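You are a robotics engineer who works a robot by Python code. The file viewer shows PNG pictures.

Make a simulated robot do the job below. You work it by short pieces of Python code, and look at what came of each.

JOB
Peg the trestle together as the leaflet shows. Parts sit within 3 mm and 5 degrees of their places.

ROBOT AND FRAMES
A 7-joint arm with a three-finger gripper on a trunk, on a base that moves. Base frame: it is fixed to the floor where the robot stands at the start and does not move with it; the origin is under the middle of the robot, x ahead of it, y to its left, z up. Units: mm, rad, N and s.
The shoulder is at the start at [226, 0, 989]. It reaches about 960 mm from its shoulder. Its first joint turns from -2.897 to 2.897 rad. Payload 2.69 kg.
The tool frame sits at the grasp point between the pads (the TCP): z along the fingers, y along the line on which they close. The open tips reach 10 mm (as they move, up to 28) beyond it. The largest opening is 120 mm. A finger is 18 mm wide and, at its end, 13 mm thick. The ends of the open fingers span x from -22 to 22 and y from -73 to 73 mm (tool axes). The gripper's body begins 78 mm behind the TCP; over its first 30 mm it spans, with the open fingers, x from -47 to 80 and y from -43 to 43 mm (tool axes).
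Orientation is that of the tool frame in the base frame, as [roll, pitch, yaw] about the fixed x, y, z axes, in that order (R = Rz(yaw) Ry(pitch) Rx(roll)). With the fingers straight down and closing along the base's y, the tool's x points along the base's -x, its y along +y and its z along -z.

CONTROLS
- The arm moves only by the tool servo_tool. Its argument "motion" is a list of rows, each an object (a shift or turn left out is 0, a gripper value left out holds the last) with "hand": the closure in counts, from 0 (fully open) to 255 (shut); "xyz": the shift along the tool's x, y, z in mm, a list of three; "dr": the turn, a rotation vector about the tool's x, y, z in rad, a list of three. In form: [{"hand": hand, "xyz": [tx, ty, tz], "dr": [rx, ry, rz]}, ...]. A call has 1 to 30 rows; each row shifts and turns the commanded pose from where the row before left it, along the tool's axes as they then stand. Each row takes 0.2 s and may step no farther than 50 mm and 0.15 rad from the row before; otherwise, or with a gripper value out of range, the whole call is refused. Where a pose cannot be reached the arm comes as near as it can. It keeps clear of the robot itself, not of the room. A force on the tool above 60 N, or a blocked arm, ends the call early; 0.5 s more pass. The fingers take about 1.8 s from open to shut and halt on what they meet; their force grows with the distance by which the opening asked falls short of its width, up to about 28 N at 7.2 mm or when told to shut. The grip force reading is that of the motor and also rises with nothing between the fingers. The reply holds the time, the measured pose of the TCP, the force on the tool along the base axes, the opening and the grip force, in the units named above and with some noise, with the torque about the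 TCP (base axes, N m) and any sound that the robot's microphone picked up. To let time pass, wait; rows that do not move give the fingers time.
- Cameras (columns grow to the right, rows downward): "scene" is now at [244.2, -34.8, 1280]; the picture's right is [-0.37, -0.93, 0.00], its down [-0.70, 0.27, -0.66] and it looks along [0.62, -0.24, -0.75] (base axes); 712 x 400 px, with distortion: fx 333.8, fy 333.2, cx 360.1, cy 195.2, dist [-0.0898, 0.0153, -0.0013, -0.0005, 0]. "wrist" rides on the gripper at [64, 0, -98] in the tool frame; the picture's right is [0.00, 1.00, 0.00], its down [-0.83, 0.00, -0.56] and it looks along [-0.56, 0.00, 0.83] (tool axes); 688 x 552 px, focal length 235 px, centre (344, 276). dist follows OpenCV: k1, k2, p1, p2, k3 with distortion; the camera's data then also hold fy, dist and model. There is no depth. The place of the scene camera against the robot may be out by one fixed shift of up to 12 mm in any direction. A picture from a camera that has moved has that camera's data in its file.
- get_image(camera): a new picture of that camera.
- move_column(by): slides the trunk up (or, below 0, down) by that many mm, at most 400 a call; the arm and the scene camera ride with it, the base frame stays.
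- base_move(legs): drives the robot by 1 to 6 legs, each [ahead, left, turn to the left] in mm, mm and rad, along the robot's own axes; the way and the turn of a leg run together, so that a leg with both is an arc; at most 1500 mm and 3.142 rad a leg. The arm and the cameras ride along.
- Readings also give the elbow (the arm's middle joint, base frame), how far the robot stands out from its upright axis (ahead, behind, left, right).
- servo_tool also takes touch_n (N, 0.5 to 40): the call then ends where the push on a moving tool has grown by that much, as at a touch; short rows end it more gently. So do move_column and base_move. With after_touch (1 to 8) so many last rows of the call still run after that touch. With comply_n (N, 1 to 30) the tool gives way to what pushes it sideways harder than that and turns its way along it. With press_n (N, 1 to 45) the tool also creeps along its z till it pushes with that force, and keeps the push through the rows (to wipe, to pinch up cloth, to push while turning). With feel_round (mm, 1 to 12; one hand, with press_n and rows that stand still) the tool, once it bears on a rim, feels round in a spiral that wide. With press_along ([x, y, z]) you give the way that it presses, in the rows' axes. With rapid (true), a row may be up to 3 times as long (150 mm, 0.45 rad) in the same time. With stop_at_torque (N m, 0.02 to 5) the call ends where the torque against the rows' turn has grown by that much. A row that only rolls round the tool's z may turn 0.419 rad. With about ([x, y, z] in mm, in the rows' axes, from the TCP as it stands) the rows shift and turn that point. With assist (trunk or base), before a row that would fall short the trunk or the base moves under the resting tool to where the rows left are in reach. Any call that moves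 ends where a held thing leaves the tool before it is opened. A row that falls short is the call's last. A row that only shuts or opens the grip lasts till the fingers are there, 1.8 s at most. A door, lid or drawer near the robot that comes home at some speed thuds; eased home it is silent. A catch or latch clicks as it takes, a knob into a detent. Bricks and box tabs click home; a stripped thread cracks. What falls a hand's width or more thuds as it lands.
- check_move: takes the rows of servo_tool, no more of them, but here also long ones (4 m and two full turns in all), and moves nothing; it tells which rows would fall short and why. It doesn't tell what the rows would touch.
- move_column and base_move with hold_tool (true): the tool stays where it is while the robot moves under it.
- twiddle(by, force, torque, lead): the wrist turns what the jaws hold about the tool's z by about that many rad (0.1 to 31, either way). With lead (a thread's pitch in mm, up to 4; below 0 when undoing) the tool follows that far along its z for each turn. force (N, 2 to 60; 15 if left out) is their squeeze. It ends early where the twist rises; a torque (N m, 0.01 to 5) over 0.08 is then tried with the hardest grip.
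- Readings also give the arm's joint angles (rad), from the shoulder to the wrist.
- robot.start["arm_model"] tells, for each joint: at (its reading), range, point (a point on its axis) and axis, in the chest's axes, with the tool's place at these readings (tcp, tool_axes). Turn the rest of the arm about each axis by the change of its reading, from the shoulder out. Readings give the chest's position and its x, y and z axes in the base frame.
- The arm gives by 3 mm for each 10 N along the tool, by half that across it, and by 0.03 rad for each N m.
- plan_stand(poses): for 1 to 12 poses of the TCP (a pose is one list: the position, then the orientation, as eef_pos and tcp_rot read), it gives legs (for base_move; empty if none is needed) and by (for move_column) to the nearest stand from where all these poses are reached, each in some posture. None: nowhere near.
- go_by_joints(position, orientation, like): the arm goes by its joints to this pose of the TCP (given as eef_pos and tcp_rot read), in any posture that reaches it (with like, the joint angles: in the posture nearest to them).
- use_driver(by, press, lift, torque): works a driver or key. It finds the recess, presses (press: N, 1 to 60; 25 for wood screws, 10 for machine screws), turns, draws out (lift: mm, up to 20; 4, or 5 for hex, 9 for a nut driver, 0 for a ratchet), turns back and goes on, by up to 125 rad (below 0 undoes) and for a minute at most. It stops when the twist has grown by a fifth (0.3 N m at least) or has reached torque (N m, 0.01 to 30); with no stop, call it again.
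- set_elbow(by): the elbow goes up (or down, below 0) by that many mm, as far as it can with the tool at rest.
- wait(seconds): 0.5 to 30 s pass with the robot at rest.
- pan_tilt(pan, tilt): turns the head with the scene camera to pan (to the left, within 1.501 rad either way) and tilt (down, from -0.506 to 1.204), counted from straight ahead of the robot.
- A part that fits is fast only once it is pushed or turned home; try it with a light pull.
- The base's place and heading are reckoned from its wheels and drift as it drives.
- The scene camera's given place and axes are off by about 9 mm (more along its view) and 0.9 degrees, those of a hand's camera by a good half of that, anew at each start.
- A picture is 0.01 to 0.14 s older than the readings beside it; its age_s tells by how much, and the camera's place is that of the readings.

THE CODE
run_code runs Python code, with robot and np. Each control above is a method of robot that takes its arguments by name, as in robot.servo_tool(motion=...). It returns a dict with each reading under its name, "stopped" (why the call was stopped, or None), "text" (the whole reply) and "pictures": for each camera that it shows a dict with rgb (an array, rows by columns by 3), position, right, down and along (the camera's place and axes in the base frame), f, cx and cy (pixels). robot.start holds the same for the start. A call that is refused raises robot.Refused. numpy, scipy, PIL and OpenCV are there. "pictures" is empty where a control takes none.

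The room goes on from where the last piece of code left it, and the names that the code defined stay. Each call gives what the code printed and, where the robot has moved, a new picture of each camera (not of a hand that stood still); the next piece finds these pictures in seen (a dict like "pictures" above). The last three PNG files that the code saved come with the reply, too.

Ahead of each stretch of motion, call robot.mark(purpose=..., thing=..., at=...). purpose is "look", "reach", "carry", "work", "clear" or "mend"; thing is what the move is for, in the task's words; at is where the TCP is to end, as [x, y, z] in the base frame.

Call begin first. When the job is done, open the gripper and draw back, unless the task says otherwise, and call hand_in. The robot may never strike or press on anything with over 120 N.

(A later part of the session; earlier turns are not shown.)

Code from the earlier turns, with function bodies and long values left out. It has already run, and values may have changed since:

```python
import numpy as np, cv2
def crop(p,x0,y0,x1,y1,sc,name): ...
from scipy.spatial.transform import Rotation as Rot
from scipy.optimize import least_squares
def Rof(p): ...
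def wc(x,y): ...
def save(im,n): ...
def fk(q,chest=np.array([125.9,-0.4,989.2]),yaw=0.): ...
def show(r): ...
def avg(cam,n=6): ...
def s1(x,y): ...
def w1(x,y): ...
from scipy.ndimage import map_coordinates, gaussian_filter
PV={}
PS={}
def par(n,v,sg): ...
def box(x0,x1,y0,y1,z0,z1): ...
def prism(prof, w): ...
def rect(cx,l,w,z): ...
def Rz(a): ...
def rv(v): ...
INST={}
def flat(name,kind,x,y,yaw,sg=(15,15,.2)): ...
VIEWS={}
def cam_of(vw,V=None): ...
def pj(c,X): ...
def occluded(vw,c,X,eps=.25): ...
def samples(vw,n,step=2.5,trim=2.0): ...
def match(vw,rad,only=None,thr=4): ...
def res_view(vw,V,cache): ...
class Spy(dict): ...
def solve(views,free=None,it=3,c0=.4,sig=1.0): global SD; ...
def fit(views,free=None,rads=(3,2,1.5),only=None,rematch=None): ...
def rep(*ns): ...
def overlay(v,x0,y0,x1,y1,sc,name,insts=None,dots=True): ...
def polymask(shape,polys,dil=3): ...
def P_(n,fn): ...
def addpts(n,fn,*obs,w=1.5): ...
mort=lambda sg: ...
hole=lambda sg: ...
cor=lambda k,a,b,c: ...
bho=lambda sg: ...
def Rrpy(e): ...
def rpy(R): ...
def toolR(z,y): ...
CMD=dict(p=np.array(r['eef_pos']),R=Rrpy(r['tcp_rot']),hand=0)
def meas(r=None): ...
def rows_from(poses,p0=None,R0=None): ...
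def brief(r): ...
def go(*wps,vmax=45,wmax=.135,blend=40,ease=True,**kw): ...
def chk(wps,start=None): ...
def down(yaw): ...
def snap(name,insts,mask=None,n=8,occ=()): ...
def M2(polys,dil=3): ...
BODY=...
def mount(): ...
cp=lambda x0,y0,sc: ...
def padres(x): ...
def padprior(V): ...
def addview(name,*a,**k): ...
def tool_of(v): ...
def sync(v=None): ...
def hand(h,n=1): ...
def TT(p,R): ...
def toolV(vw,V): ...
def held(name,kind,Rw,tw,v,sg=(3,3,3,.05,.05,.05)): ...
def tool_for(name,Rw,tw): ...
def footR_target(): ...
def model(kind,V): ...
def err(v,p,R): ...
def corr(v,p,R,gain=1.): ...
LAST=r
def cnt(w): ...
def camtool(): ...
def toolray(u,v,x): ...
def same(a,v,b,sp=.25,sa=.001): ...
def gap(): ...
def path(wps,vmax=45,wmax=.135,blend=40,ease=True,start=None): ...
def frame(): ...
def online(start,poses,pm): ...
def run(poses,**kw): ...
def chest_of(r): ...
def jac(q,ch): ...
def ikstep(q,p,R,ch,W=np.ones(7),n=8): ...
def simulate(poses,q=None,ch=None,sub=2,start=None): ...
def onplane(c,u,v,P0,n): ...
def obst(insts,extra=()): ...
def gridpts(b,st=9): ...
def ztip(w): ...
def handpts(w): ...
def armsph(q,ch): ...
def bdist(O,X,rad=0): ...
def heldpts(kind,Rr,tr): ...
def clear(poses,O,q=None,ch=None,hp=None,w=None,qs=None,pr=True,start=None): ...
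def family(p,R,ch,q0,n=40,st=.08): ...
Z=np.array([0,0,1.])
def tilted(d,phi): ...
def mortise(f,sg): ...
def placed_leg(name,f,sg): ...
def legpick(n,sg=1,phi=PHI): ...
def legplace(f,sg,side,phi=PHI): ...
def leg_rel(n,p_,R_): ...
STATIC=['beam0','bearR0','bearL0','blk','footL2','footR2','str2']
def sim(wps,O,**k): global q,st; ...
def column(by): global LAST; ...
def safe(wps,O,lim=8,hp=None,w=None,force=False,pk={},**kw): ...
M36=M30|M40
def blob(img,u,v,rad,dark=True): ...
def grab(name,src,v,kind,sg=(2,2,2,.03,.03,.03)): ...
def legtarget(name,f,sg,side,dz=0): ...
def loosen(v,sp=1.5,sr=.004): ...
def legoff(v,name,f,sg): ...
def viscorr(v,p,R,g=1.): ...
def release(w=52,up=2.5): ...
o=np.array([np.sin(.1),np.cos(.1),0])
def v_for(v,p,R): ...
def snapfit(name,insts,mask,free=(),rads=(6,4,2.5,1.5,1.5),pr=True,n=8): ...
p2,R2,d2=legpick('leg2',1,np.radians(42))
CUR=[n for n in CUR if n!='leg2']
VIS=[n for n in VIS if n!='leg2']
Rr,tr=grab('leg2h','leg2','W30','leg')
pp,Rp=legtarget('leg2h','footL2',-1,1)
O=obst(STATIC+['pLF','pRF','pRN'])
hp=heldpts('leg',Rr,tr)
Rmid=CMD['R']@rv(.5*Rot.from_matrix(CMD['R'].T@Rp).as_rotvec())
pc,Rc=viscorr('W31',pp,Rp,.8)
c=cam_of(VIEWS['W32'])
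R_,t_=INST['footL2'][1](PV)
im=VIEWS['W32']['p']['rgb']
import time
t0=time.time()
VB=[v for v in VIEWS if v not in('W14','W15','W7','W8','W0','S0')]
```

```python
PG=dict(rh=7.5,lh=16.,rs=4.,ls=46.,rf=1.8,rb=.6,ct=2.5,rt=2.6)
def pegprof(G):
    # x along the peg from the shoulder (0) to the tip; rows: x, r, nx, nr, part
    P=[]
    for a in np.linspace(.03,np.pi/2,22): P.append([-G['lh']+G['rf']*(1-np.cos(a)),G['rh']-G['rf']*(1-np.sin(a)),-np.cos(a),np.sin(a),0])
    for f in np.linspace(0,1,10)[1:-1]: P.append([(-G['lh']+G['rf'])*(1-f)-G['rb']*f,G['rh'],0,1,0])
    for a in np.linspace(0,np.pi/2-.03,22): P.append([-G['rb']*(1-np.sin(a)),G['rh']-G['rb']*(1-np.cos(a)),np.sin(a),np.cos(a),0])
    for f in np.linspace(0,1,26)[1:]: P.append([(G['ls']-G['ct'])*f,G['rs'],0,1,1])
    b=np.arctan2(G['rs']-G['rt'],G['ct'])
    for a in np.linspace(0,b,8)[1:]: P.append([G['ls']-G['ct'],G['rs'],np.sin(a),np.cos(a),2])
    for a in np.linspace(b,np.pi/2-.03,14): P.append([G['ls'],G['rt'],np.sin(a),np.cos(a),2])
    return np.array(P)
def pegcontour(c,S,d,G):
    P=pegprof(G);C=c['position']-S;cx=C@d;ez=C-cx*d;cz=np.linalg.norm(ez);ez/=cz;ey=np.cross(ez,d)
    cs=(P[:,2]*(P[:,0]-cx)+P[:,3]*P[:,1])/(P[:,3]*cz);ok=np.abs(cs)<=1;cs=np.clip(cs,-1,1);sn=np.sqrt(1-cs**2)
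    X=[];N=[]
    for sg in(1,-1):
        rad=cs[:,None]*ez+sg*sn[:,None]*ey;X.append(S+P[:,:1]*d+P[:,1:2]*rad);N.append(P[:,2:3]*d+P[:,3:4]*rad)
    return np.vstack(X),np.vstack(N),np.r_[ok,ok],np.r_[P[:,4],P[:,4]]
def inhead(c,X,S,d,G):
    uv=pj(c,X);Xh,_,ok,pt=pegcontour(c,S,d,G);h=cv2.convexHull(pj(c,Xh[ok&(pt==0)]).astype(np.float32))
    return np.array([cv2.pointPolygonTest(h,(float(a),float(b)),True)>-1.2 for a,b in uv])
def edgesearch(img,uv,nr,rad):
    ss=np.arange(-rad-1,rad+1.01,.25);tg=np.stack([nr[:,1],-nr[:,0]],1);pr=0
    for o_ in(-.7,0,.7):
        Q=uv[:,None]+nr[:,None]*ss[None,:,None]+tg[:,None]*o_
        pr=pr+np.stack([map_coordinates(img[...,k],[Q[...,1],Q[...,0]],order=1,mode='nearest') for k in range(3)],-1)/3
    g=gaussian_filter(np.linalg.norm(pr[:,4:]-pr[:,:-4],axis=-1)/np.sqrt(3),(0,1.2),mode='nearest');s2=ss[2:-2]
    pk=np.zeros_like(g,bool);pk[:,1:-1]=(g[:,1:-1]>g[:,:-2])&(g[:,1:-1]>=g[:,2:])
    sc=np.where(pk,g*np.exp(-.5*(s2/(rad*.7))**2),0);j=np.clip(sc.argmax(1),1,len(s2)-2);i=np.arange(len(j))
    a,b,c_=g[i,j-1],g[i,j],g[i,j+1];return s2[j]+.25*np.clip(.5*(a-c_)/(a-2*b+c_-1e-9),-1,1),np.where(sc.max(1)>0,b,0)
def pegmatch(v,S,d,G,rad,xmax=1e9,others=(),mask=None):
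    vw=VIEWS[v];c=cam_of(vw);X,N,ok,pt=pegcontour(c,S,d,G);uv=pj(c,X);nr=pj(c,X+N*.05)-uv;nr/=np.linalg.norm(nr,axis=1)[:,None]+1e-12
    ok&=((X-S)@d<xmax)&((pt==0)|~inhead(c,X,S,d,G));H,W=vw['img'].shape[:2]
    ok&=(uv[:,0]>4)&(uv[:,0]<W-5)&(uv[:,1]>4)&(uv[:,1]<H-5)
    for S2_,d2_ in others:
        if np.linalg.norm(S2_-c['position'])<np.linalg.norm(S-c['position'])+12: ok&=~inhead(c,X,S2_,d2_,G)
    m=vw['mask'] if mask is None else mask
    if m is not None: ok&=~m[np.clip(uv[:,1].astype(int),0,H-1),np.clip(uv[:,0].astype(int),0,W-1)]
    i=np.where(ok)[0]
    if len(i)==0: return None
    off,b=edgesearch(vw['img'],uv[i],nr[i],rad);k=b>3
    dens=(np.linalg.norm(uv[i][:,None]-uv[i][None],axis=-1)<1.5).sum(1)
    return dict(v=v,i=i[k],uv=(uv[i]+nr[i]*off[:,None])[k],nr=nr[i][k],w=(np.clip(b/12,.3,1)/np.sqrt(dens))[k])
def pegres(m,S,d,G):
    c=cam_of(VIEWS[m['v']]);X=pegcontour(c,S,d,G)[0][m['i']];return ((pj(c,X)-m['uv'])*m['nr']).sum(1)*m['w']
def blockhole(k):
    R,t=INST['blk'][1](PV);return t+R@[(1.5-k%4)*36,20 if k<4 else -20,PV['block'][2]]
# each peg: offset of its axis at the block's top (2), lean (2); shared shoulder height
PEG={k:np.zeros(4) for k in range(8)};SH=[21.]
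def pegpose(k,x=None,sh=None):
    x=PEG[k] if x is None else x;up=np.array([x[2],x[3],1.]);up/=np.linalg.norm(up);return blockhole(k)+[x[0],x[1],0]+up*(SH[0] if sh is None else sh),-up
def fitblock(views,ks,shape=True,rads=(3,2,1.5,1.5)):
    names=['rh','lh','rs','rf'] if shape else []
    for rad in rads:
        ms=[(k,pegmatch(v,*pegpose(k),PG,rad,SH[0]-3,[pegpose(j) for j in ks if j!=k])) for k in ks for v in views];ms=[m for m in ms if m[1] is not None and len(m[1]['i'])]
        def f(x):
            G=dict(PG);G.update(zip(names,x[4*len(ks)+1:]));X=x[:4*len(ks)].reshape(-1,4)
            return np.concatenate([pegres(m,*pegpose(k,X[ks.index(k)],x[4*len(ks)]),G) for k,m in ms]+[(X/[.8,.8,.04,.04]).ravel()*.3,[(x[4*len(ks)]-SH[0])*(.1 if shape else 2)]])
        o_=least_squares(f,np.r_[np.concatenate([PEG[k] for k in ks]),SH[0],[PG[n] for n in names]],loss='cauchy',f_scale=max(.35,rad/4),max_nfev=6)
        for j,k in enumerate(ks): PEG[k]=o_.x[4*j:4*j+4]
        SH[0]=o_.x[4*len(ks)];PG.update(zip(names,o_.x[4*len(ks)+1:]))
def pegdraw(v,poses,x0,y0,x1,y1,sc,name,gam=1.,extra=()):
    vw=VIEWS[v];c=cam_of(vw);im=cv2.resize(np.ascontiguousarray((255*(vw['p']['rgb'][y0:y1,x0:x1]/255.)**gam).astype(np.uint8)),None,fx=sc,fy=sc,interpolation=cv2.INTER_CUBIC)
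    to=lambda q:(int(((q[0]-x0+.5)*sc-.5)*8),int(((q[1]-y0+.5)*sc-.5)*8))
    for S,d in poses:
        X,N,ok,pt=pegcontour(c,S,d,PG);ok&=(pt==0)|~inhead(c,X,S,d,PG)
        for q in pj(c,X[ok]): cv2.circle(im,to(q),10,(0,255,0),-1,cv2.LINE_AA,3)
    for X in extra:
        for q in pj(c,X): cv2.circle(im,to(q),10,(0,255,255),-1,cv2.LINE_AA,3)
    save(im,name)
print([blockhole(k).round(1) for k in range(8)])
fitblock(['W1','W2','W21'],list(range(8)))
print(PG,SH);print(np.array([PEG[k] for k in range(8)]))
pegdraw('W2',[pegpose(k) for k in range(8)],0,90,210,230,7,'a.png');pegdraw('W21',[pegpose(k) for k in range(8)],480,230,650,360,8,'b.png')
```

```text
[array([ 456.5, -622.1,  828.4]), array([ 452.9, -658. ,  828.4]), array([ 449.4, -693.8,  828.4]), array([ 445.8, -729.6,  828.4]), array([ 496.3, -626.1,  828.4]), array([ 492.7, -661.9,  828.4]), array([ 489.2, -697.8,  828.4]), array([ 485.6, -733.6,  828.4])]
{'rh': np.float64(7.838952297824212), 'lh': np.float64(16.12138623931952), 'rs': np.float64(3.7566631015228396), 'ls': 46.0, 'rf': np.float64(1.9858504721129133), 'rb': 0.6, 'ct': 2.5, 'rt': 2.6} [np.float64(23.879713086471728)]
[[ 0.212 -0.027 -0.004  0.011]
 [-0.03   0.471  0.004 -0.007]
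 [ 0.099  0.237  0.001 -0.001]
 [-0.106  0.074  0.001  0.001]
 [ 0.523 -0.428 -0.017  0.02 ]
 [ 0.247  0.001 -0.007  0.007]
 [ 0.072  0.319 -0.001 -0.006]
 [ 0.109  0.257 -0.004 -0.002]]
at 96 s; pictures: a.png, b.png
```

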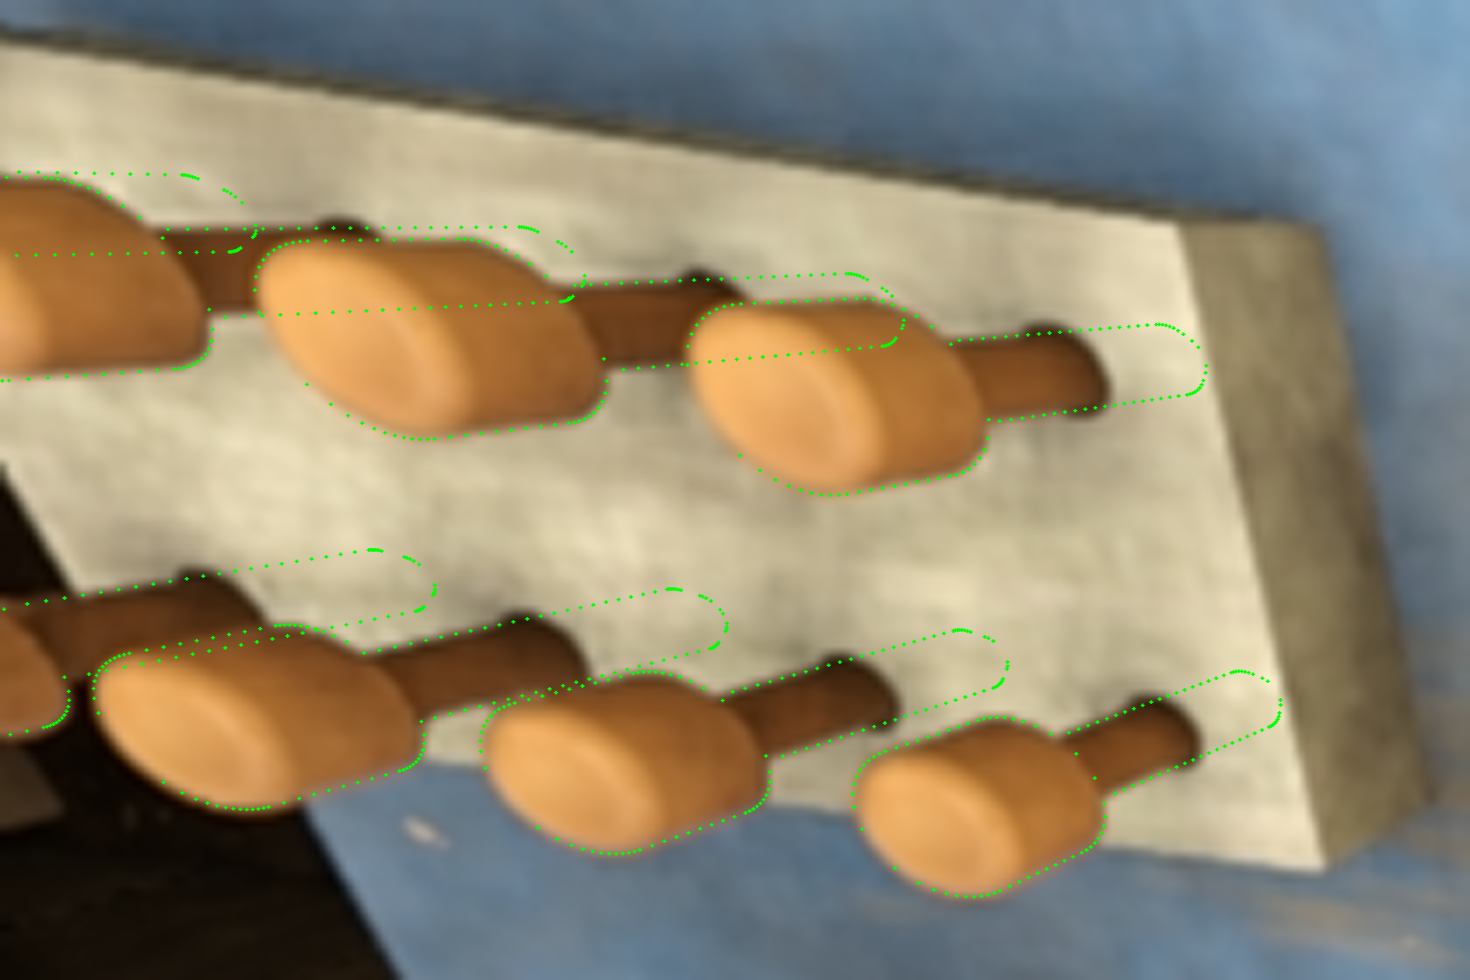

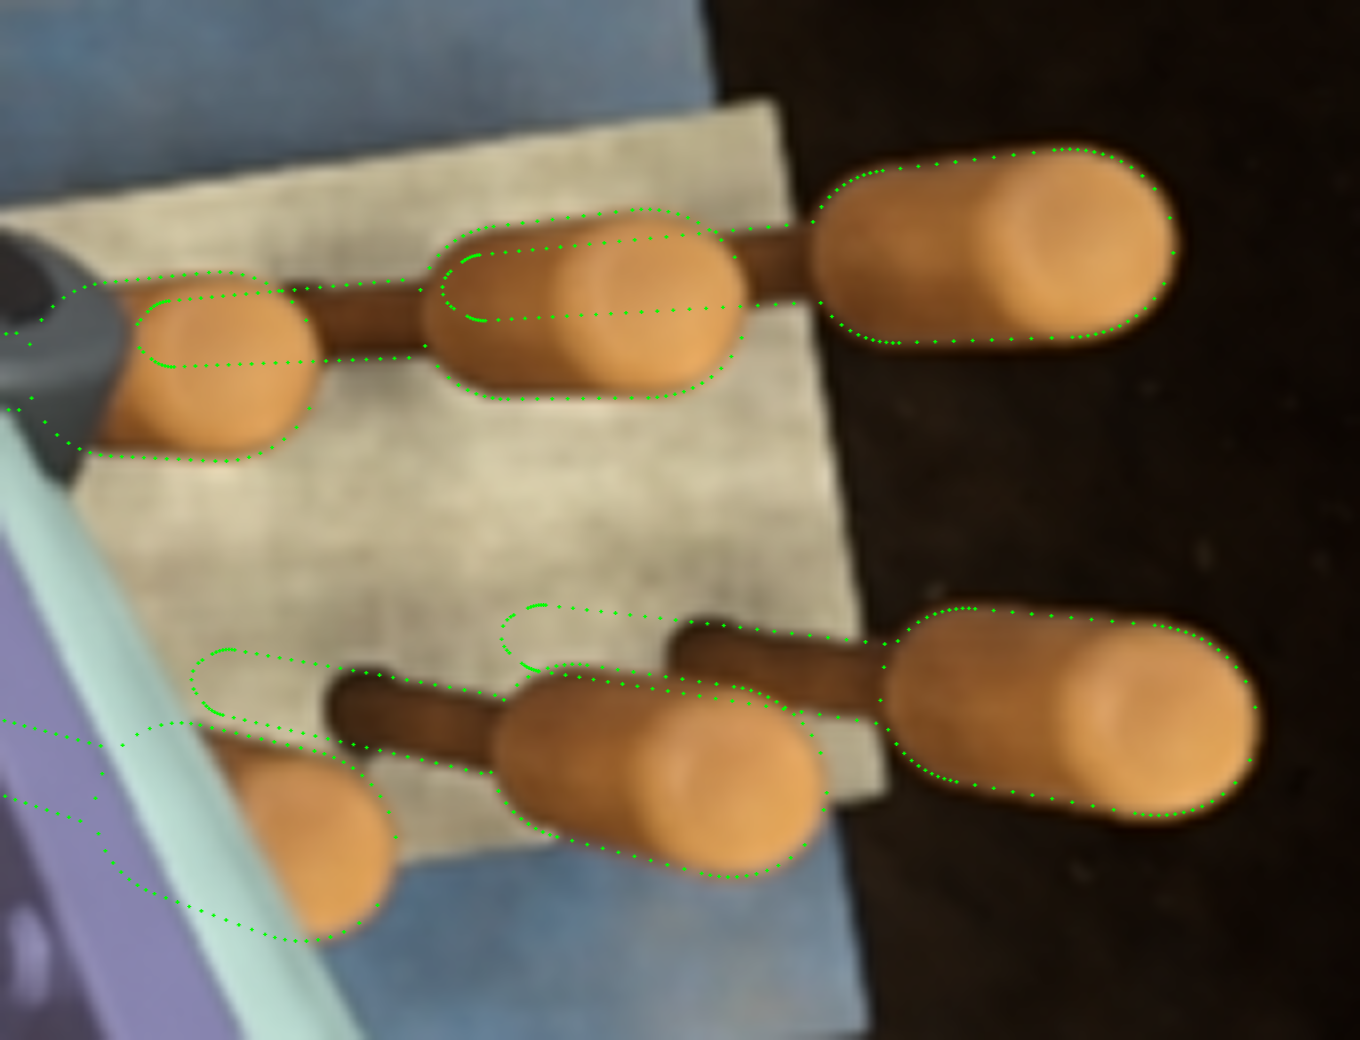

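```python
PG.update(rh=7.9,lh=16.,rs=3.85,rf=2.)
for k in range(8): PEG[k]=np.zeros(4)
TH=np.radians(65);HC=np.array([0,0,19.])   # head centre in the tool frame
def pegpick(k,psi=0,th=None):
    th=TH if th is None else th
    a=PV['blk'][2]-np.pi/2-psi;R=tilted([np.cos(a),np.sin(a),0],th);S,d=pegpose(k);return S-8*d-R@HC,R
def holepos(f,sg,upper=False):
    x,y,a=PV[f];side=1 if f.startswith('footL') else -1;o=side*np.array([-np.sin(a),np.cos(a),0]);top=PV['zt'][0]+PV['foot'][2]
    return np.array([x+sg*60*np.cos(a),y+sg*60*np.sin(a),top+148 if upper else top-18])+20*o,o
def pegins(H,o,out,th=None):
    th=TH if th is None else th
    R=tilted(o,th-np.pi/2);return H+o*(out+8)-R@HC,R
ch=chest_of(LAST)
def fam(nm,p_,R_,q0,O=None):
    F=family(p_,R_,ch,np.array(q0,float));print(nm,p_.round(),len(F))
    for q in F[::max(1,len(F)//4)]+F[-1:]:
        S=armsph(q,ch);print('    ',q,fk(q,ch)[2][3].round(),bdist(O,S[:,:3],S[:,3])[:2] if O else '')
O=obst(STATIC+['pLF','pLN','pRF','pRN'])
for k in(0,3,4,7): fam('peg%d'%k,*pegpick(k),[.5,2,2,2,2,1.5,-2],O)
fam('peg0 psi50',*pegpick(0,.87),[.5,2,2,2,2,1.5,-2],O)
for f,sg,q0 in[('footR2',1,[0,2,1.5,1.8,1.2,1.8,.2]),('footR2',-1,[0,2,1.5,2,1.2,1.8,0]),('footL2',1,[-1.4,1.8,1.5,1.5,.8,1.5,-1.6]),('footL2',-1,[-1.7,1.8,1.5,1.8,.8,1.5,-1.6])]:
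    for upv in(False,True): fam('%s %d %s'%(f,sg,upv),*pegins(*holepos(f,sg,upv),40),q0,O)
```

```text
peg0 [ 439. -620.  868.] 5
     [ 0.679  2.008  2.038  2.185  1.954  1.977 -2.678] [ 483. -445. 1172.] (107.4, 'pRN')
     [ 0.702  2.048  2.072  2.185  1.923  1.935 -2.696] [ 473. -446. 1184.] (109.0, 'pegs')
     [ 0.728  2.088  2.108  2.185  1.894  1.892 -2.712] [ 463. -448. 1196.] (109.0, 'pegs')
     [ 0.755  2.126  2.145  2.185  1.867  1.849 -2.726] [ 453. -449. 1207.] (109.0, 'pegs')
     [ 0.785  2.163  2.184  2.185  1.841  1.807 -2.739] [ 442. -451. 1218.] (109.0, 'pegs')
     [ 0.785  2.163  2.184  2.185  1.841  1.807 -2.739] [ 442. -451. 1218.] (109.0, 'pegs')
peg3 [ 429. -728.  868.] 10
     [ 0.82   1.868  2.     1.808  2.079  1.992 -2.433] [ 458. -488. 1125.] (105.7, 'pRN')
     [ 0.858  1.94   2.076  1.808  2.     1.919 -2.472] [ 443. -490. 1148.] (108.9, 'pegs')
     [ 0.904  2.009  2.158  1.808  1.927  1.845 -2.505] [ 427. -492. 1169.] (108.9, 'pegs')
     [ 0.957  2.073  2.245  1.808  1.858  1.769 -2.531] [ 409. -494. 1188.] (108.9, 'pegs')
     [ 1.016  2.132  2.336  1.808  1.793  1.694 -2.551] [ 389. -495. 1205.] (108.9, 'pegs')
     [ 1.049  2.159  2.384  1.808  1.763  1.656 -2.559] [ 379. -495. 1212.] (108.9, 'pegs')
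peg4 [ 479. -624.  868.] 6
     [ 0.554  1.951  1.996  2.171  2.086  1.983 -2.563] [ 515. -417. 1154.] (73.4, 'pegs')
     [ 0.576  1.992  2.029  2.171  2.053  1.943 -2.587] [ 507. -420. 1167.] (73.4, 'pegs')
     [ 0.598  2.033  2.062  2.171  2.022  1.903 -2.609] [ 498. -423. 1179.] (73.4, 'pegs')
     [ 0.623  2.072  2.098  2.171  1.992  1.862 -2.629] [ 489. -425. 1191.] (73.4, 'pegs')
     [ 0.65   2.11   2.134  2.171  1.963  1.821 -2.647] [ 479. -428. 1203.] (73.4, 'pegs')
     [ 0.679  2.147  2.173  2.171  1.936  1.78  -2.664] [ 468. -430. 1213.] (73.4, 'pegs')
     [ 0.679  2.147  2.173  2.171  1.936  1.78  -2.664] [ 468. -430. 1213.] (73.4, 'pegs')
peg7 [ 468. -732.  868.] 11
     [ 0.719  1.806  1.942  1.795  2.206  1.993 -2.33 ] [ 487. -469. 1105.] (73.3, 'pegs')
     [ 0.753  1.88   2.016  1.795  2.123  1.926 -2.379] [ 475. -472. 1129.] (73.3, 'pegs')
     [ 0.793  1.951  2.094  1.795  2.046  1.856 -2.421] [ 461. -475. 1151.] (73.3, 'pegs')
     [ 0.84   2.019  2.177  1.795  1.973  1.783 -2.456] [ 444. -478. 1172.] (73.3, 'pegs')
     [ 0.894  2.082  2.265  1.795  1.905  1.709 -2.485] [ 426. -481. 1190.] (73.3, 'pegs')
     [ 0.954  2.139  2.357  1.795  1.841  1.636 -2.508] [ 406. -484. 1207.] (73.3, 'pegs')
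     [ 0.954  2.139  2.357  1.795  1.841  1.636 -2.508] [ 406. -484. 1207.] (73.3, 'pegs')
peg0 psi50 [ 447. -608.  868.] 0
footR2 1 False [ 636. -418.  837.] 13
     [-0.249  1.65   1.587  1.846  1.533  1.969  0.08 ] [ 600. -157. 1062.] (7.9, 'pRF')
     [-0.24   1.785  1.692  1.846  1.434  1.834  0.092] [ 594. -161. 1106.] (30.0, 'pRF')
     [-0.215  1.917  1.8    1.846  1.337  1.701  0.117] [ 584. -172. 1149.] (46.5, 'pRF')
     [-0.175  2.043  1.916  1.846  1.24   1.575  0.154] [ 570. -187. 1187.] (62.7, 'pRF')
     [-0.117  2.159  2.04   1.846  1.142  1.459  0.201] [ 553. -206. 1220.] (72.1, 'pRF')
     [-0.117  2.159  2.04   1.846  1.142  1.459  0.201] [ 553. -206. 1220.] (72.1, 'pRF')
footR2 1 True [ 636. -418. 1003.] 3
     [-0.265  2.075  1.519  1.719  1.16   1.971  0.226] [ 556. -163. 1209.] (142.9, 'pRF')
     [-0.267  2.119  1.557  1.719  1.129  1.93   0.246] [ 549. -164. 1222.] (142.9, 'pRF')
     [-0.267  2.163  1.595  1.719  1.098  1.89   0.267] [ 541. -166. 1234.] (142.9, 'pRF')
     [-0.267  2.163  1.595  1.719  1.098  1.89   0.267] [ 541. -166. 1234.] (142.9, 'pRF')
footR2 -1 False [ 517. -407.  837.] 11
     [-0.251  1.645  1.561  2.179  1.387  1.958 -0.281] [ 600. -156. 1061.] (7.0, 'pRN')
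     [-0.249  1.746  1.614  2.179  1.341  1.858 -0.259] [ 596. -158. 1095.] (23.4, 'pRN')
     [-0.241  1.847  1.669  2.179  1.295  1.76  -0.233] [ 589. -162. 1129.] (37.2, 'pRN')
     [-0.228  1.946  1.725  2.179  1.247  1.665 -0.203] [ 579. -169. 1161.] (49.4, 'pRN')
     [-0.208  2.043  1.785  2.179  1.197  1.572 -0.169] [ 567. -178. 1191.] (61.3, 'pRN')
     [-0.181  2.137  1.849  2.179  1.145  1.483 -0.132] [ 553. -189. 1219.] (72.4, 'pRN')
     [-0.181  2.137  1.849  2.179  1.145  1.483 -0.132] [ 553. -189. 1219.] (72.4, 'pRN')
footR2 -1 True [ 517. -407. 1003.] 3
     [-0.308  2.041  1.327  2.044  0.989  1.989 -0.134] [ 556. -147. 1204.] (143.2, 'pRN')
     [-0.321  2.09   1.352  2.044  0.97   1.946 -0.103] [ 547. -146. 1219.] (143.2, 'pRN')
     [-0.334  2.14   1.377  2.044  0.949  1.905 -0.072] [ 538. -146. 1234.] (143.2, 'pRN')
     [-0.334  2.14   1.377  2.044  0.949  1.905 -0.072] [ 538. -146. 1234.] (143.2, 'pRN')
footL2 1 False [683.  51. 837.] 29
     [-1.318  1.199  1.082  1.489  1.542  1.998 -1.651] [359. 112. 919.] (72.1, 'pLF')
     [-1.407  1.448  1.393  1.489  1.267  1.738 -1.606] [336. 137. 996.] (72.1, 'pLF')
     [-1.415  1.716  1.686  1.489  0.979  1.496 -1.49 ] [ 333.  136. 1082.] (72.1, 'pLF')
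     [-1.347  1.961  1.982  1.489  0.671  1.309 -1.316] [ 350.  112. 1158.] (72.1, 'pLF')
     [-1.208  2.154  2.297  1.489  0.356  1.197 -1.106] [ 379.   73. 1213.] (72.1, 'pLF')
     [-1.208  2.154  2.297  1.489  0.356  1.197 -1.106] [ 379.   73. 1213.] (72.1, 'pLF')
footL2 1 True [ 683.   51. 1003.] 16
     [-1.32   1.63   1.15   1.354  1.126  1.977 -1.707] [ 363.  128. 1070.] (142.9, 'pLF')
     [-1.369  1.771  1.329  1.354  0.967  1.849 -1.629] [ 347.  126. 1114.] (142.9, 'pLF')
     [-1.392  1.917  1.507  1.354  0.804  1.734 -1.533] [ 338.  115. 1158.] (142.9, 'pLF')
     [-1.388  2.061  1.688  1.354  0.637  1.639 -1.424] [ 336.   97. 1200.] (142.9, 'pLF')
     [-1.365  2.163  1.829  1.354  0.511  1.583 -1.337] [ 339.   79. 1227.] (142.9, 'pLF')
footL2 -1 False [564.  63. 837.] 24
     [-1.68   1.207  1.221  1.815  1.39   1.977 -1.672] [239. 131. 917.] (71.9, 'pLN')
     [-1.744  1.467  1.446  1.815  1.201  1.72  -1.597] [ 216.  148. 1001.] (71.9, 'pLN')
     [-1.75   1.734  1.656  1.815  0.994  1.482 -1.475] [ 215.  145. 1089.] (71.9, 'pLN')
     [-1.699  1.983  1.87   1.815  0.764  1.286 -1.311] [ 234.  124. 1169.] (71.9, 'pLN')
     [-1.614  2.162  2.063  1.815  0.557  1.167 -1.149] [ 261.   98. 1221.] (71.9, 'pLN')
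footL2 -1 True [ 564.   63. 1003.] 14
     [-1.64   1.59   1.111  1.688  1.011  1.991 -1.75 ] [ 250.  150. 1056.] (142.8, 'pLN')
     [-1.693  1.713  1.226  1.688  0.921  1.881 -1.669] [ 233.  145. 1097.] (142.8, 'pLN')
     [-1.732  1.84   1.336  1.688  0.825  1.779 -1.58 ] [ 222.  135. 1138.] (142.8, 'pLN')
     [-1.757  1.97   1.446  1.688  0.723  1.687 -1.484] [ 217.  120. 1178.] (142.8, 'pLN')
     [-1.767  2.099  1.556  1.688  0.615  1.606 -1.383] [ 217.  100. 1216.] (142.8, 'pLN')
     [-1.766  2.142  1.594  1.688  0.578  1.583 -1.347] [ 219.   93. 1228.] (142.8, 'pLN')
at 96 s; pictures: none, as the robot has not moved
```

```python
def slerp(Ra,Rb,f): return Ra@rv(f*Rot.from_matrix(Ra.T@Rb).as_rotvec())
def yt(yaw_deg,tilt_deg):
    a=np.radians(yaw_deg-180);return tilted([np.cos(a),np.sin(a),0],np.radians(tilt_deg))
def peghp(th=None):
    th=TH if th is None else th;d=np.array([-np.sin(th),0,np.cos(th)]);e1=np.array([np.cos(th),0,np.sin(th)]);e2=np.array([0,1.,0])
    return np.array([HC+d*s_+r_*(np.cos(a)*e1+np.sin(a)*e2) for s_,r_ in[(-8,8),(8,8),(20,4),(32,4),(44,4),(56,4)] for a in np.arange(8)*np.pi/4])
def approach(k):
    p,R=pegpick(k);return p-R[:,2]*32+Z*22,R
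LEGS=['pLF','pLN','pRF','pRN'];O=obst(STATIC+LEGS);On=[x for x in O if x[0]!='pegs']
def over_to_block(k): return [([545,-60,1068],yt(250,-12)),([520,-330,1068],yt(205,12)),([450,-560,990],yt(178,48)),(*approach(k),cnt(24))]
q=np.array(LAST['joint angles']);st=(CMD['p']+Z*2.5,CMD['R'],cnt(52))
print('to block');sim([(st[0]+o*70+Z*35,None),([565,70,1040],yt(262,-28))]+over_to_block(0),O,blend=70)
for k,(f,sg) in enumerate([('footR2',1),('footR2',-1),('footL2',1),('footL2',-1)]):
    p_,R_=pegpick(k);print('peg',k);sim([(p_,R_)],On)
    H,oo=holepos(f,sg);pi_,Ri=pegins(H,oo,54)
    if f=='footR2':
        sim([(p_+Z*60,None,cnt(16)),((p_+pi_)/2*[1,1,0]+[10,0,945],slerp(R_,Ri,.55)),(pi_+Z*30+oo*10,Ri),(pi_,Ri)],O,hp=peghp(),w=16)
        sim([(pegins(H,oo,18)[0],Ri)],O,w=16)
        sim([(pi_+Z*40,Ri,cnt(24)),((p_+pi_)/2*[1,1,0]+[0,0,945],slerp(R_,Ri,.5)),approach(k+1)],O)
    else:
        sim([(p_+Z*60,None,cnt(16))]+over_to_block(k)[:3][::-1]+[(pi_*[1,1,0]+oo*25+[0,0,1010],Ri),(pi_,Ri)],O,hp=peghp(),w=16,blend=70)
        sim([(pegins(H,oo,18)[0],Ri)],O,w=16)
        sim([(pi_+Z*40,Ri,cnt(24)),(pi_*[1,1,0]+oo*15+[0,0,1030],Ri)]+over_to_block(k+1),O,blend=70)
```

```text
to block
  n 27 {'fing': (7.8, 'pLN', 0), 'body': (53.2, 'pLN', 0), 'arm': (88.1, 'pLN', 0), 'jl': (0.0, 'j2', 12), 'ikerr': (-0.0, '', 0)} maxdq 0.21 
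     q [ 0.716  2.081  1.966  2.201  1.833  2.007 -2.686] elbow [ 464. -446. 1198.]
peg 0
  n 5 {'fing': (8.1, 'blk', 4), 'body': (78.0, 'table', 4), 'arm': (113.2, 'pRN', 4), 'jl': (0.01, 'j6', 0), 'ikerr': (-0.0, '', 0)} maxdq 0.04 
     q [ 0.692  2.032  2.058  2.185  1.935  1.952 -2.689] elbow [ 477. -446. 1179.]
  n 22 {'fing': (-9.5, 'pegs', 0), 'body': (50.1, 'beam0', 21), 'arm': (39.5, 'pRF', 21), 'held': (-10.7, 'pegs', 0), 'jl': (0.0, 'j2', 2), 'ikerr': (-0.0, '', 0)} maxdq 0.21 
     q [-0.192  1.843  1.745  1.816  1.383  1.776  0.093] elbow [ 592. -179. 1125.]
  n 5 {'fing': (2.3, 'footR2', 4), 'body': (26.8, 'pRF', 4), 'arm': (32.5, 'pRF', 4), 'jl': (0.23, 'j6', 0), 'ikerr': (-0.0, '', 0)} maxdq 0.04 
     q [-0.29   1.856  1.738  1.889  1.397  1.762  0.12 ] elbow [ 586. -145. 1130.]
  n 21 {'fing': (9.2, 'pegs', 15), 'body': (36.1, 'pRF', 0), 'arm': (42.2, 'pRF', 0), 'jl': (0.0, 'j2', 12), 'ikerr': (-0.0, '', 0)} maxdq 0.23 
     q [ 0.767  2.046  1.977  2.081  1.87   2.007 -2.612] elbow [ 456. -461. 1186.]
peg 1
  n 5 {'fing': (8.1, 'blk', 4), 'body': (77.9, 'table', 4), 'arm': (113.2, 'pRN', 4), 'jl': (0.02, 'j6', 0), 'ikerr': (-0.0, '', 0)} maxdq 0.04 
     q [ 0.742  1.998  2.058  2.066  1.959  1.95  -2.616] elbow [ 469. -460. 1168.]
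  n 22 {'fing': (-9.6, 'pegs', 0), 'body': (63.1, 'pRN', 21), 'arm': (35.6, 'pRN', 21), 'held': (-12.0, 'pegs', 0), 'jl': (0.0, 'j2', 3), 'ikerr': (-0.0, '', 0)} maxdq 0.18 
     q [-0.202  1.82   1.66   2.147  1.3    1.786 -0.249] elbow [ 593. -175. 1120.]
  n 5 {'fing': (2.3, 'footR2', 4), 'body': (27.1, 'pRN', 4), 'arm': (28.3, 'pRN', 4), 'jl': (0.22, 'j6', 0), 'ikerr': (-0.0, '', 0)} maxdq 0.05 
     q [-0.311  1.828  1.649  2.227  1.316  1.78  -0.22 ] elbow [ 586. -138. 1123.]
  n 21 {'fing': (11.7, 'footR2', 0), 'body': (36.4, 'pRN', 0), 'arm': (38.3, 'pRN', 0), 'jl': (0.0, 'j2', 11), 'ikerr': (-0.0, '', 0)} maxdq 0.19 
     q [ 0.832  2.032  2.008  1.956  1.889  1.98  -2.544] elbow [ 441. -476. 1181.]
peg 2
  n 5 {'fing': (8.1, 'blk', 4), 'body': (77.8, 'table', 4), 'arm': (113.7, 'table', 4), 'jl': (0.04, 'j6', 0), 'ikerr': (-0.0, '', 0)} maxdq 0.03 
     q [ 0.806  1.983  2.08   1.941  1.967  1.923 -2.551] elbow [ 454. -475. 1162.]
  n 30 {'fing': (-9.6, 'pegs', 0), 'body': (62.8, 'pLF', 29), 'arm': (73.5, 'pLN', 11), 'held': (-12.1, 'pegs', 0), 'jl': (0.0, 'j2', 3), 'ikerr': (-0.0, '', 0)} maxdq 0.18 
     q [-1.391  1.403  1.332  1.443  1.325  1.8   -1.582] elbow [341. 133. 982.]
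  n 5 {'fing': (2.3, 'footL2', 4), 'body': (26.8, 'pLF', 4), 'arm': (50.1, 'pLF', 4), 'jl': (0.21, 'j6', 0), 'ikerr': (-0.0, '', 0)} maxdq 0.05 
     q [-1.401  1.386  1.336  1.557  1.318  1.772 -1.68 ] elbow [337. 133. 976.]
  n 31 {'fing': (11.3, 'footL2', 0), 'body': (35.8, 'pLF', 0), 'arm': (60.0, 'pLF', 0), 'jl': (0.0, 'j6', 5), 'ikerr': (-0.0, '', 0)} maxdq 0.21 
     q [ 0.887  1.991  2.016  1.823  1.93   1.976 -2.465] elbow [ 430. -491. 1167.]
peg 3
  n 5 {'fing': (8.1, 'blk', 4), 'body': (77.7, 'table', 4), 'arm': (113.6, 'table', 4), 'jl': (0.05, 'j6', 0), 'ikerr': (-0.0, '', 0)} maxdq 0.03 
     q [ 0.86   1.943  2.079  1.808  1.998  1.917 -2.474] elbow [ 443. -490. 1149.]
  n 30 {'fing': (-5.8, 'pegs', 0), 'body': (62.6, 'pLN', 29), 'arm': (72.6, 'pLN', 12), 'held': (-10.9, 'pegs', 0), 'jl': (0.0, 'j2', 4), 'ikerr': (-0.0, '', 0)} maxdq 0.18 
     q [-1.719  1.361  1.352  1.771  1.287  1.838 -1.597] elbow [225. 144. 967.]
  n 5 {'fing': (2.3, 'footL2', 4), 'body': (26.6, 'pLN', 4), 'arm': (49.9, 'pLN', 4), 'jl': (0.18, 'j6', 0), 'ikerr': (-0.0, '', 0)} maxdq 0.05 
     q [-1.73   1.346  1.358  1.881  1.276  1.809 -1.692] elbow [221. 143. 961.]
  n 28 {'fing': (4.1, 'pegs', 27), 'body': (35.6, 'pLN', 0), 'arm': (59.8, 'pLN', 0), 'jl': (0.0, 'j6', 5), 'ikerr': (-0.0, '', 0)} maxdq 0.21 
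     q [ 0.611  2.07   1.959  2.197  1.93   1.972 -2.6  ] elbow [ 489. -423. 1195.]
at 96 s; pictures: none, as the robot has not moved
```

```python
TH=np.radians(62);HC=np.array([0,0,19.5])
def approach(k):
    p,R=pegpick(k);R2=pegpick(k,0,TH-np.radians(6))[1];return p-R[:,2]*22+Z*22,R2
def checkrows(P,start=None):
    P=P[::2]+([P[-1]] if len(P)%2==0 else []) if len(P)>30 else P
    r=robot.check_move(motion=rows_from([(q[0],q[1]) for q in P]));print('   check:',r['text'].replace('\n',' | '))
def over_to_block(k): return [([545,-60,1062],yt(250,-12)),([525,-330,1062],yt(205,10)),([465,-550,985],yt(178,40)),(*approach(k),cnt(24))]
st=(CMD['p']+Z*2.5,CMD['R'],cnt(52))
wps=[(st[0]+o*70+Z*35,None),([565,70,1040],yt(262,-28))]+over_to_block(0)
P=path(wps,start=st,blend=70);qq,res=clear(P,O);checkrows(P)
robot.mark(purpose='clear',thing='leg',at=wps[0][0].round().tolist())
release()
robot.mark(purpose='reach',thing='peg',at=pegpick(0)[0].round().tolist())
r=safe(wps,O,lim=6,pk=dict(blend=70))
CUR=CUR+['pLN'];VIS=VIS+['pLN']
M24=M2([BODY,[(600,478),(648,478),(650,590),(628,650),(605,655),(535,915),(490,945),(365,920),(520,630),(512,595),(540,565),(575,560)],[(758,430),(795,432),(830,505),(880,508),(905,535),(897,570),(1105,890),(1000,945),(845,945),(795,720),(775,700),(748,685),(735,600),(738,500)]])
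snapfit('W33',CUR,M24)
overlay('W33',0,0,688,552,2,'a.png')
```

```text
n 27 {'fing': (7.8, 'pLN', 0), 'body': (53.0, 'pLN', 0), 'arm': (87.9, 'pLN', 0), 'jl': (0.0, 'j2', 12), 'ikerr': (-0.0, '', 0)} maxdq 0.2 
     q [ 0.595  2.095  1.87   2.204  1.792  1.886 -2.599] elbow [ 487. -417. 1205.]
   check: every row is in reach
t 96.4 pos [557.6, 7.7, 914.9] dpos [-1.2 -0.7  0.6] drot(mrad) [ 2.3 -3.2 -3.7] F [0.6, 0.0, -0.9] T [0.06, -0.02, 0.03] grip 52.2 0.0
    q [-1.745, 1.566, 1.471, 1.747, 0.71, 1.71, -1.58] elbow [214.1, 151.7, 1033.2] chest z 1033.5
    >> ['mean force: [-0.01, 0.23, -0.12]', "joints allow a turn about the tool's z of: [4.712, -1.571]"]
  n 27 {'fing': (7.8, 'pLN', 0), 'body': (53.0, 'pLN', 0), 'arm': (87.9, 'pLN', 0), 'jl': (0.0, 'j2', 12), 'ikerr': (-0.0, '', 0)} maxdq 0.2 
     q [ 0.595  2.096  1.869  2.203  1.791  1.886 -2.598] elbow [ 487. -416. 1205.]
t 102.1 pos [419.1, -620.0, 900.6] dpos [-1.  -1.5 -1.2] drot(mrad) [ 7.  -0.4 -0.9] F [0.2, -0.4, 0.1] T [-0.02, 0.01, 0.03] grip 25.0 0.0
    q [0.586, 2.044, 1.84, 2.197, 1.819, 1.937, -2.581] elbow [497.1, -419.5, 1191.6] chest z 1033.5
    >> ["joints allow a turn about the tool's z of: [5.585, -0.349]"]
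W33 inliers (np.int64(494), 656) tool [ 419.586 -620.052  900.408] -cmd [-0.472 -1.548 -1.391] [ 7.069 -1.969 -1.261] -reading [ 0.486 -0.052 -0.192]
at 102 s; pictures: scene, wrist, a.png
```

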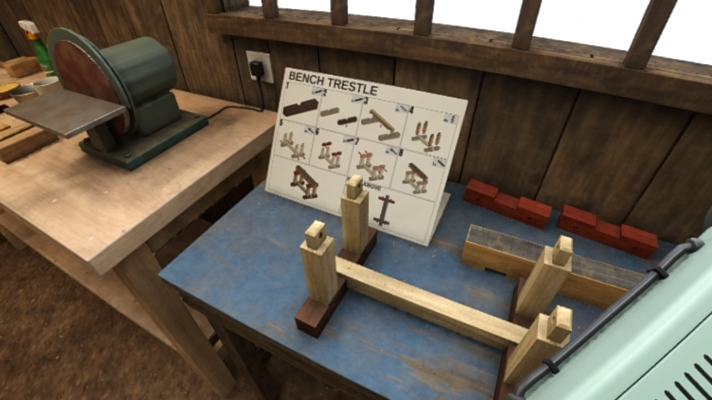

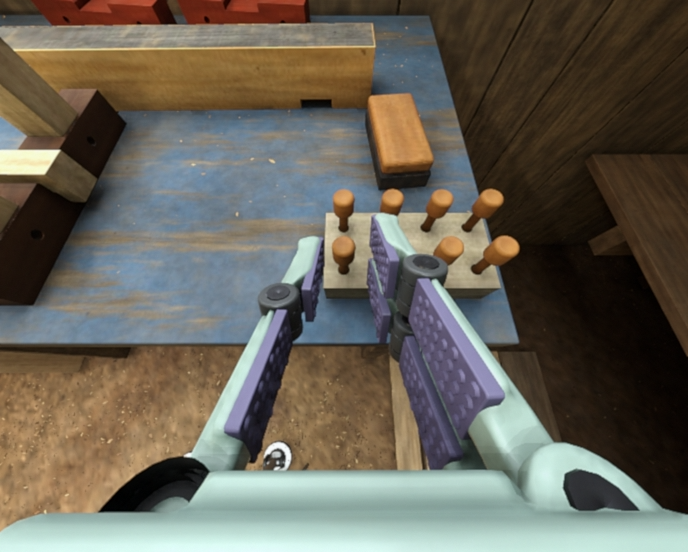

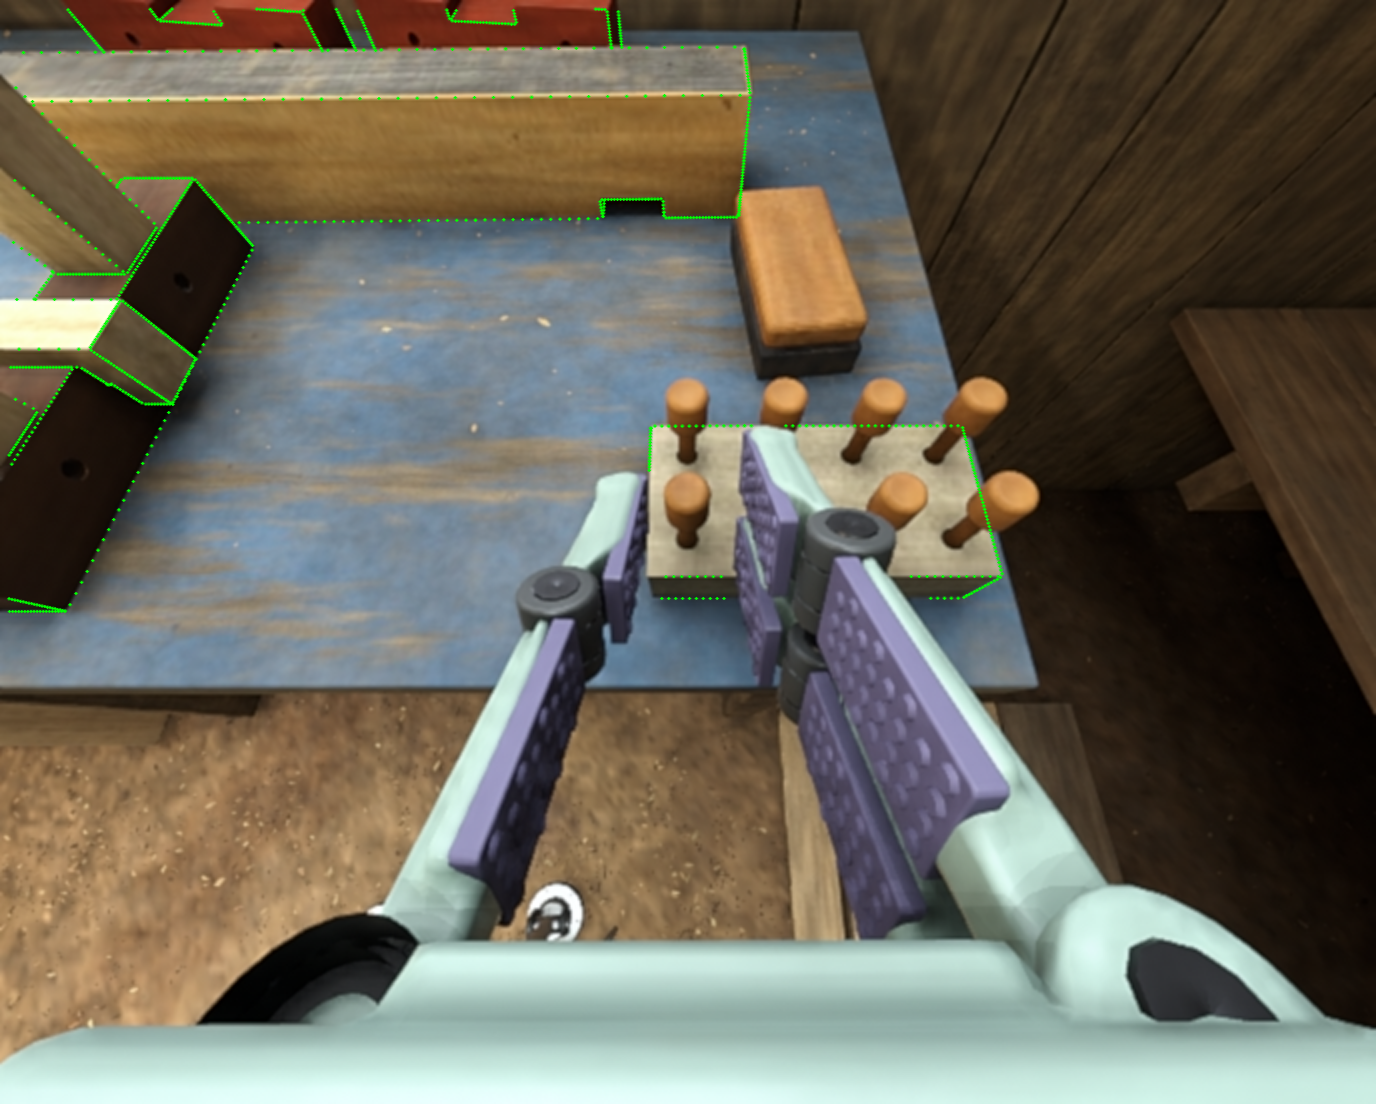

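```python
print(solve(['W1','W2','W3','W21','W33'],free=['blk','v_W33','block']));rep('blk','block')
fitblock(['W1','W2','W21','W33'],list(range(8)));print(PG,SH);print(np.array([PEG[k] for k in range(8)]))
def headin(v,k):
    t,R=tool_of(v);S,d=pegpose(k);print('head in tool',R.T@(S-8*d-t),'axis',R.T@d);return R.T@(S-t),R.T@d
p_,R_=pegpick(0);pc,Rc=viscorr('W33',p_,R_,.6)
r=go((pc,Rc),vmax=14,ease=1.5)
snapfit('W34',CUR,M24);headin('W34',0)
pegdraw('W34',[pegpose(k) for k in range(8)],260,170,560,350,4.6,'a.png')
```

```text
{'W1': (849, 0.19), 'W2': (1157, 0.14), 'W3': (1117, 0.14), 'W21': (788, 0.12), 'W33': (656, 0.2)}
blk [471.0533, -677.8195, 1.4709] +- [0.0658, 0.1275, 0.0013]
block [140.4573, 71.978, 29.5502] +- [0.1583, 0.1175, 0.1328]
{'rh': np.float64(7.862278621071951), 'lh': np.float64(17.00314791648149), 'rs': np.float64(3.7320273493250906), 'ls': 46.0, 'rf': np.float64(3.727446439164581), 'rb': 0.6, 'ct': 2.5, 'rt': 2.6} [np.float64(23.734034489767133)]
[[-0.003  0.047  0.005 -0.008]
 [-0.166  0.47   0.009 -0.016]
 [-0.091  0.001  0.003 -0.004]
 [-0.22   0.145  0.005 -0.014]
 [ 0.2   -0.231 -0.004  0.002]
 [ 0.106 -0.262 -0.001  0.004]
 [-0.058 -0.061  0.002 -0.003]
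 [-0.103 -0.104  0.004 -0.002]]
arm error [-0.477 -1.469 -1.362] [ 6.88  -2.028 -1.41 ]
t 103.4 pos [438.2, -620.3, 869.1] dpos [-1.6 -0.6 -1.1] drot(mrad) [ 6.9  4.6 -0.9] F [0.0, -0.6, 0.1] T [0.0, 0.01, 0.01] grip 25.0 0.1
    q [0.635, 2.0, 1.981, 2.194, 1.937, 1.958, -2.646] elbow [493.9, -435.7, 1169.2] chest z 1033.5
    >> ["joints allow a turn about the tool's z of: [5.585, -0.349]"]
W34 inliers (np.int64(557), 748) tool [ 438.351 -619.293  869.089] -cmd [-1.487  0.4   -1.098] [ 6.9    3.748 -1.089] -reading [ 0.151  1.007 -0.011]
head in tool [ 0.978  1.171 20.53 ] axis [-0.883 -0.005  0.469]
at 103 s; pictures: scene, wrist, a.png
```

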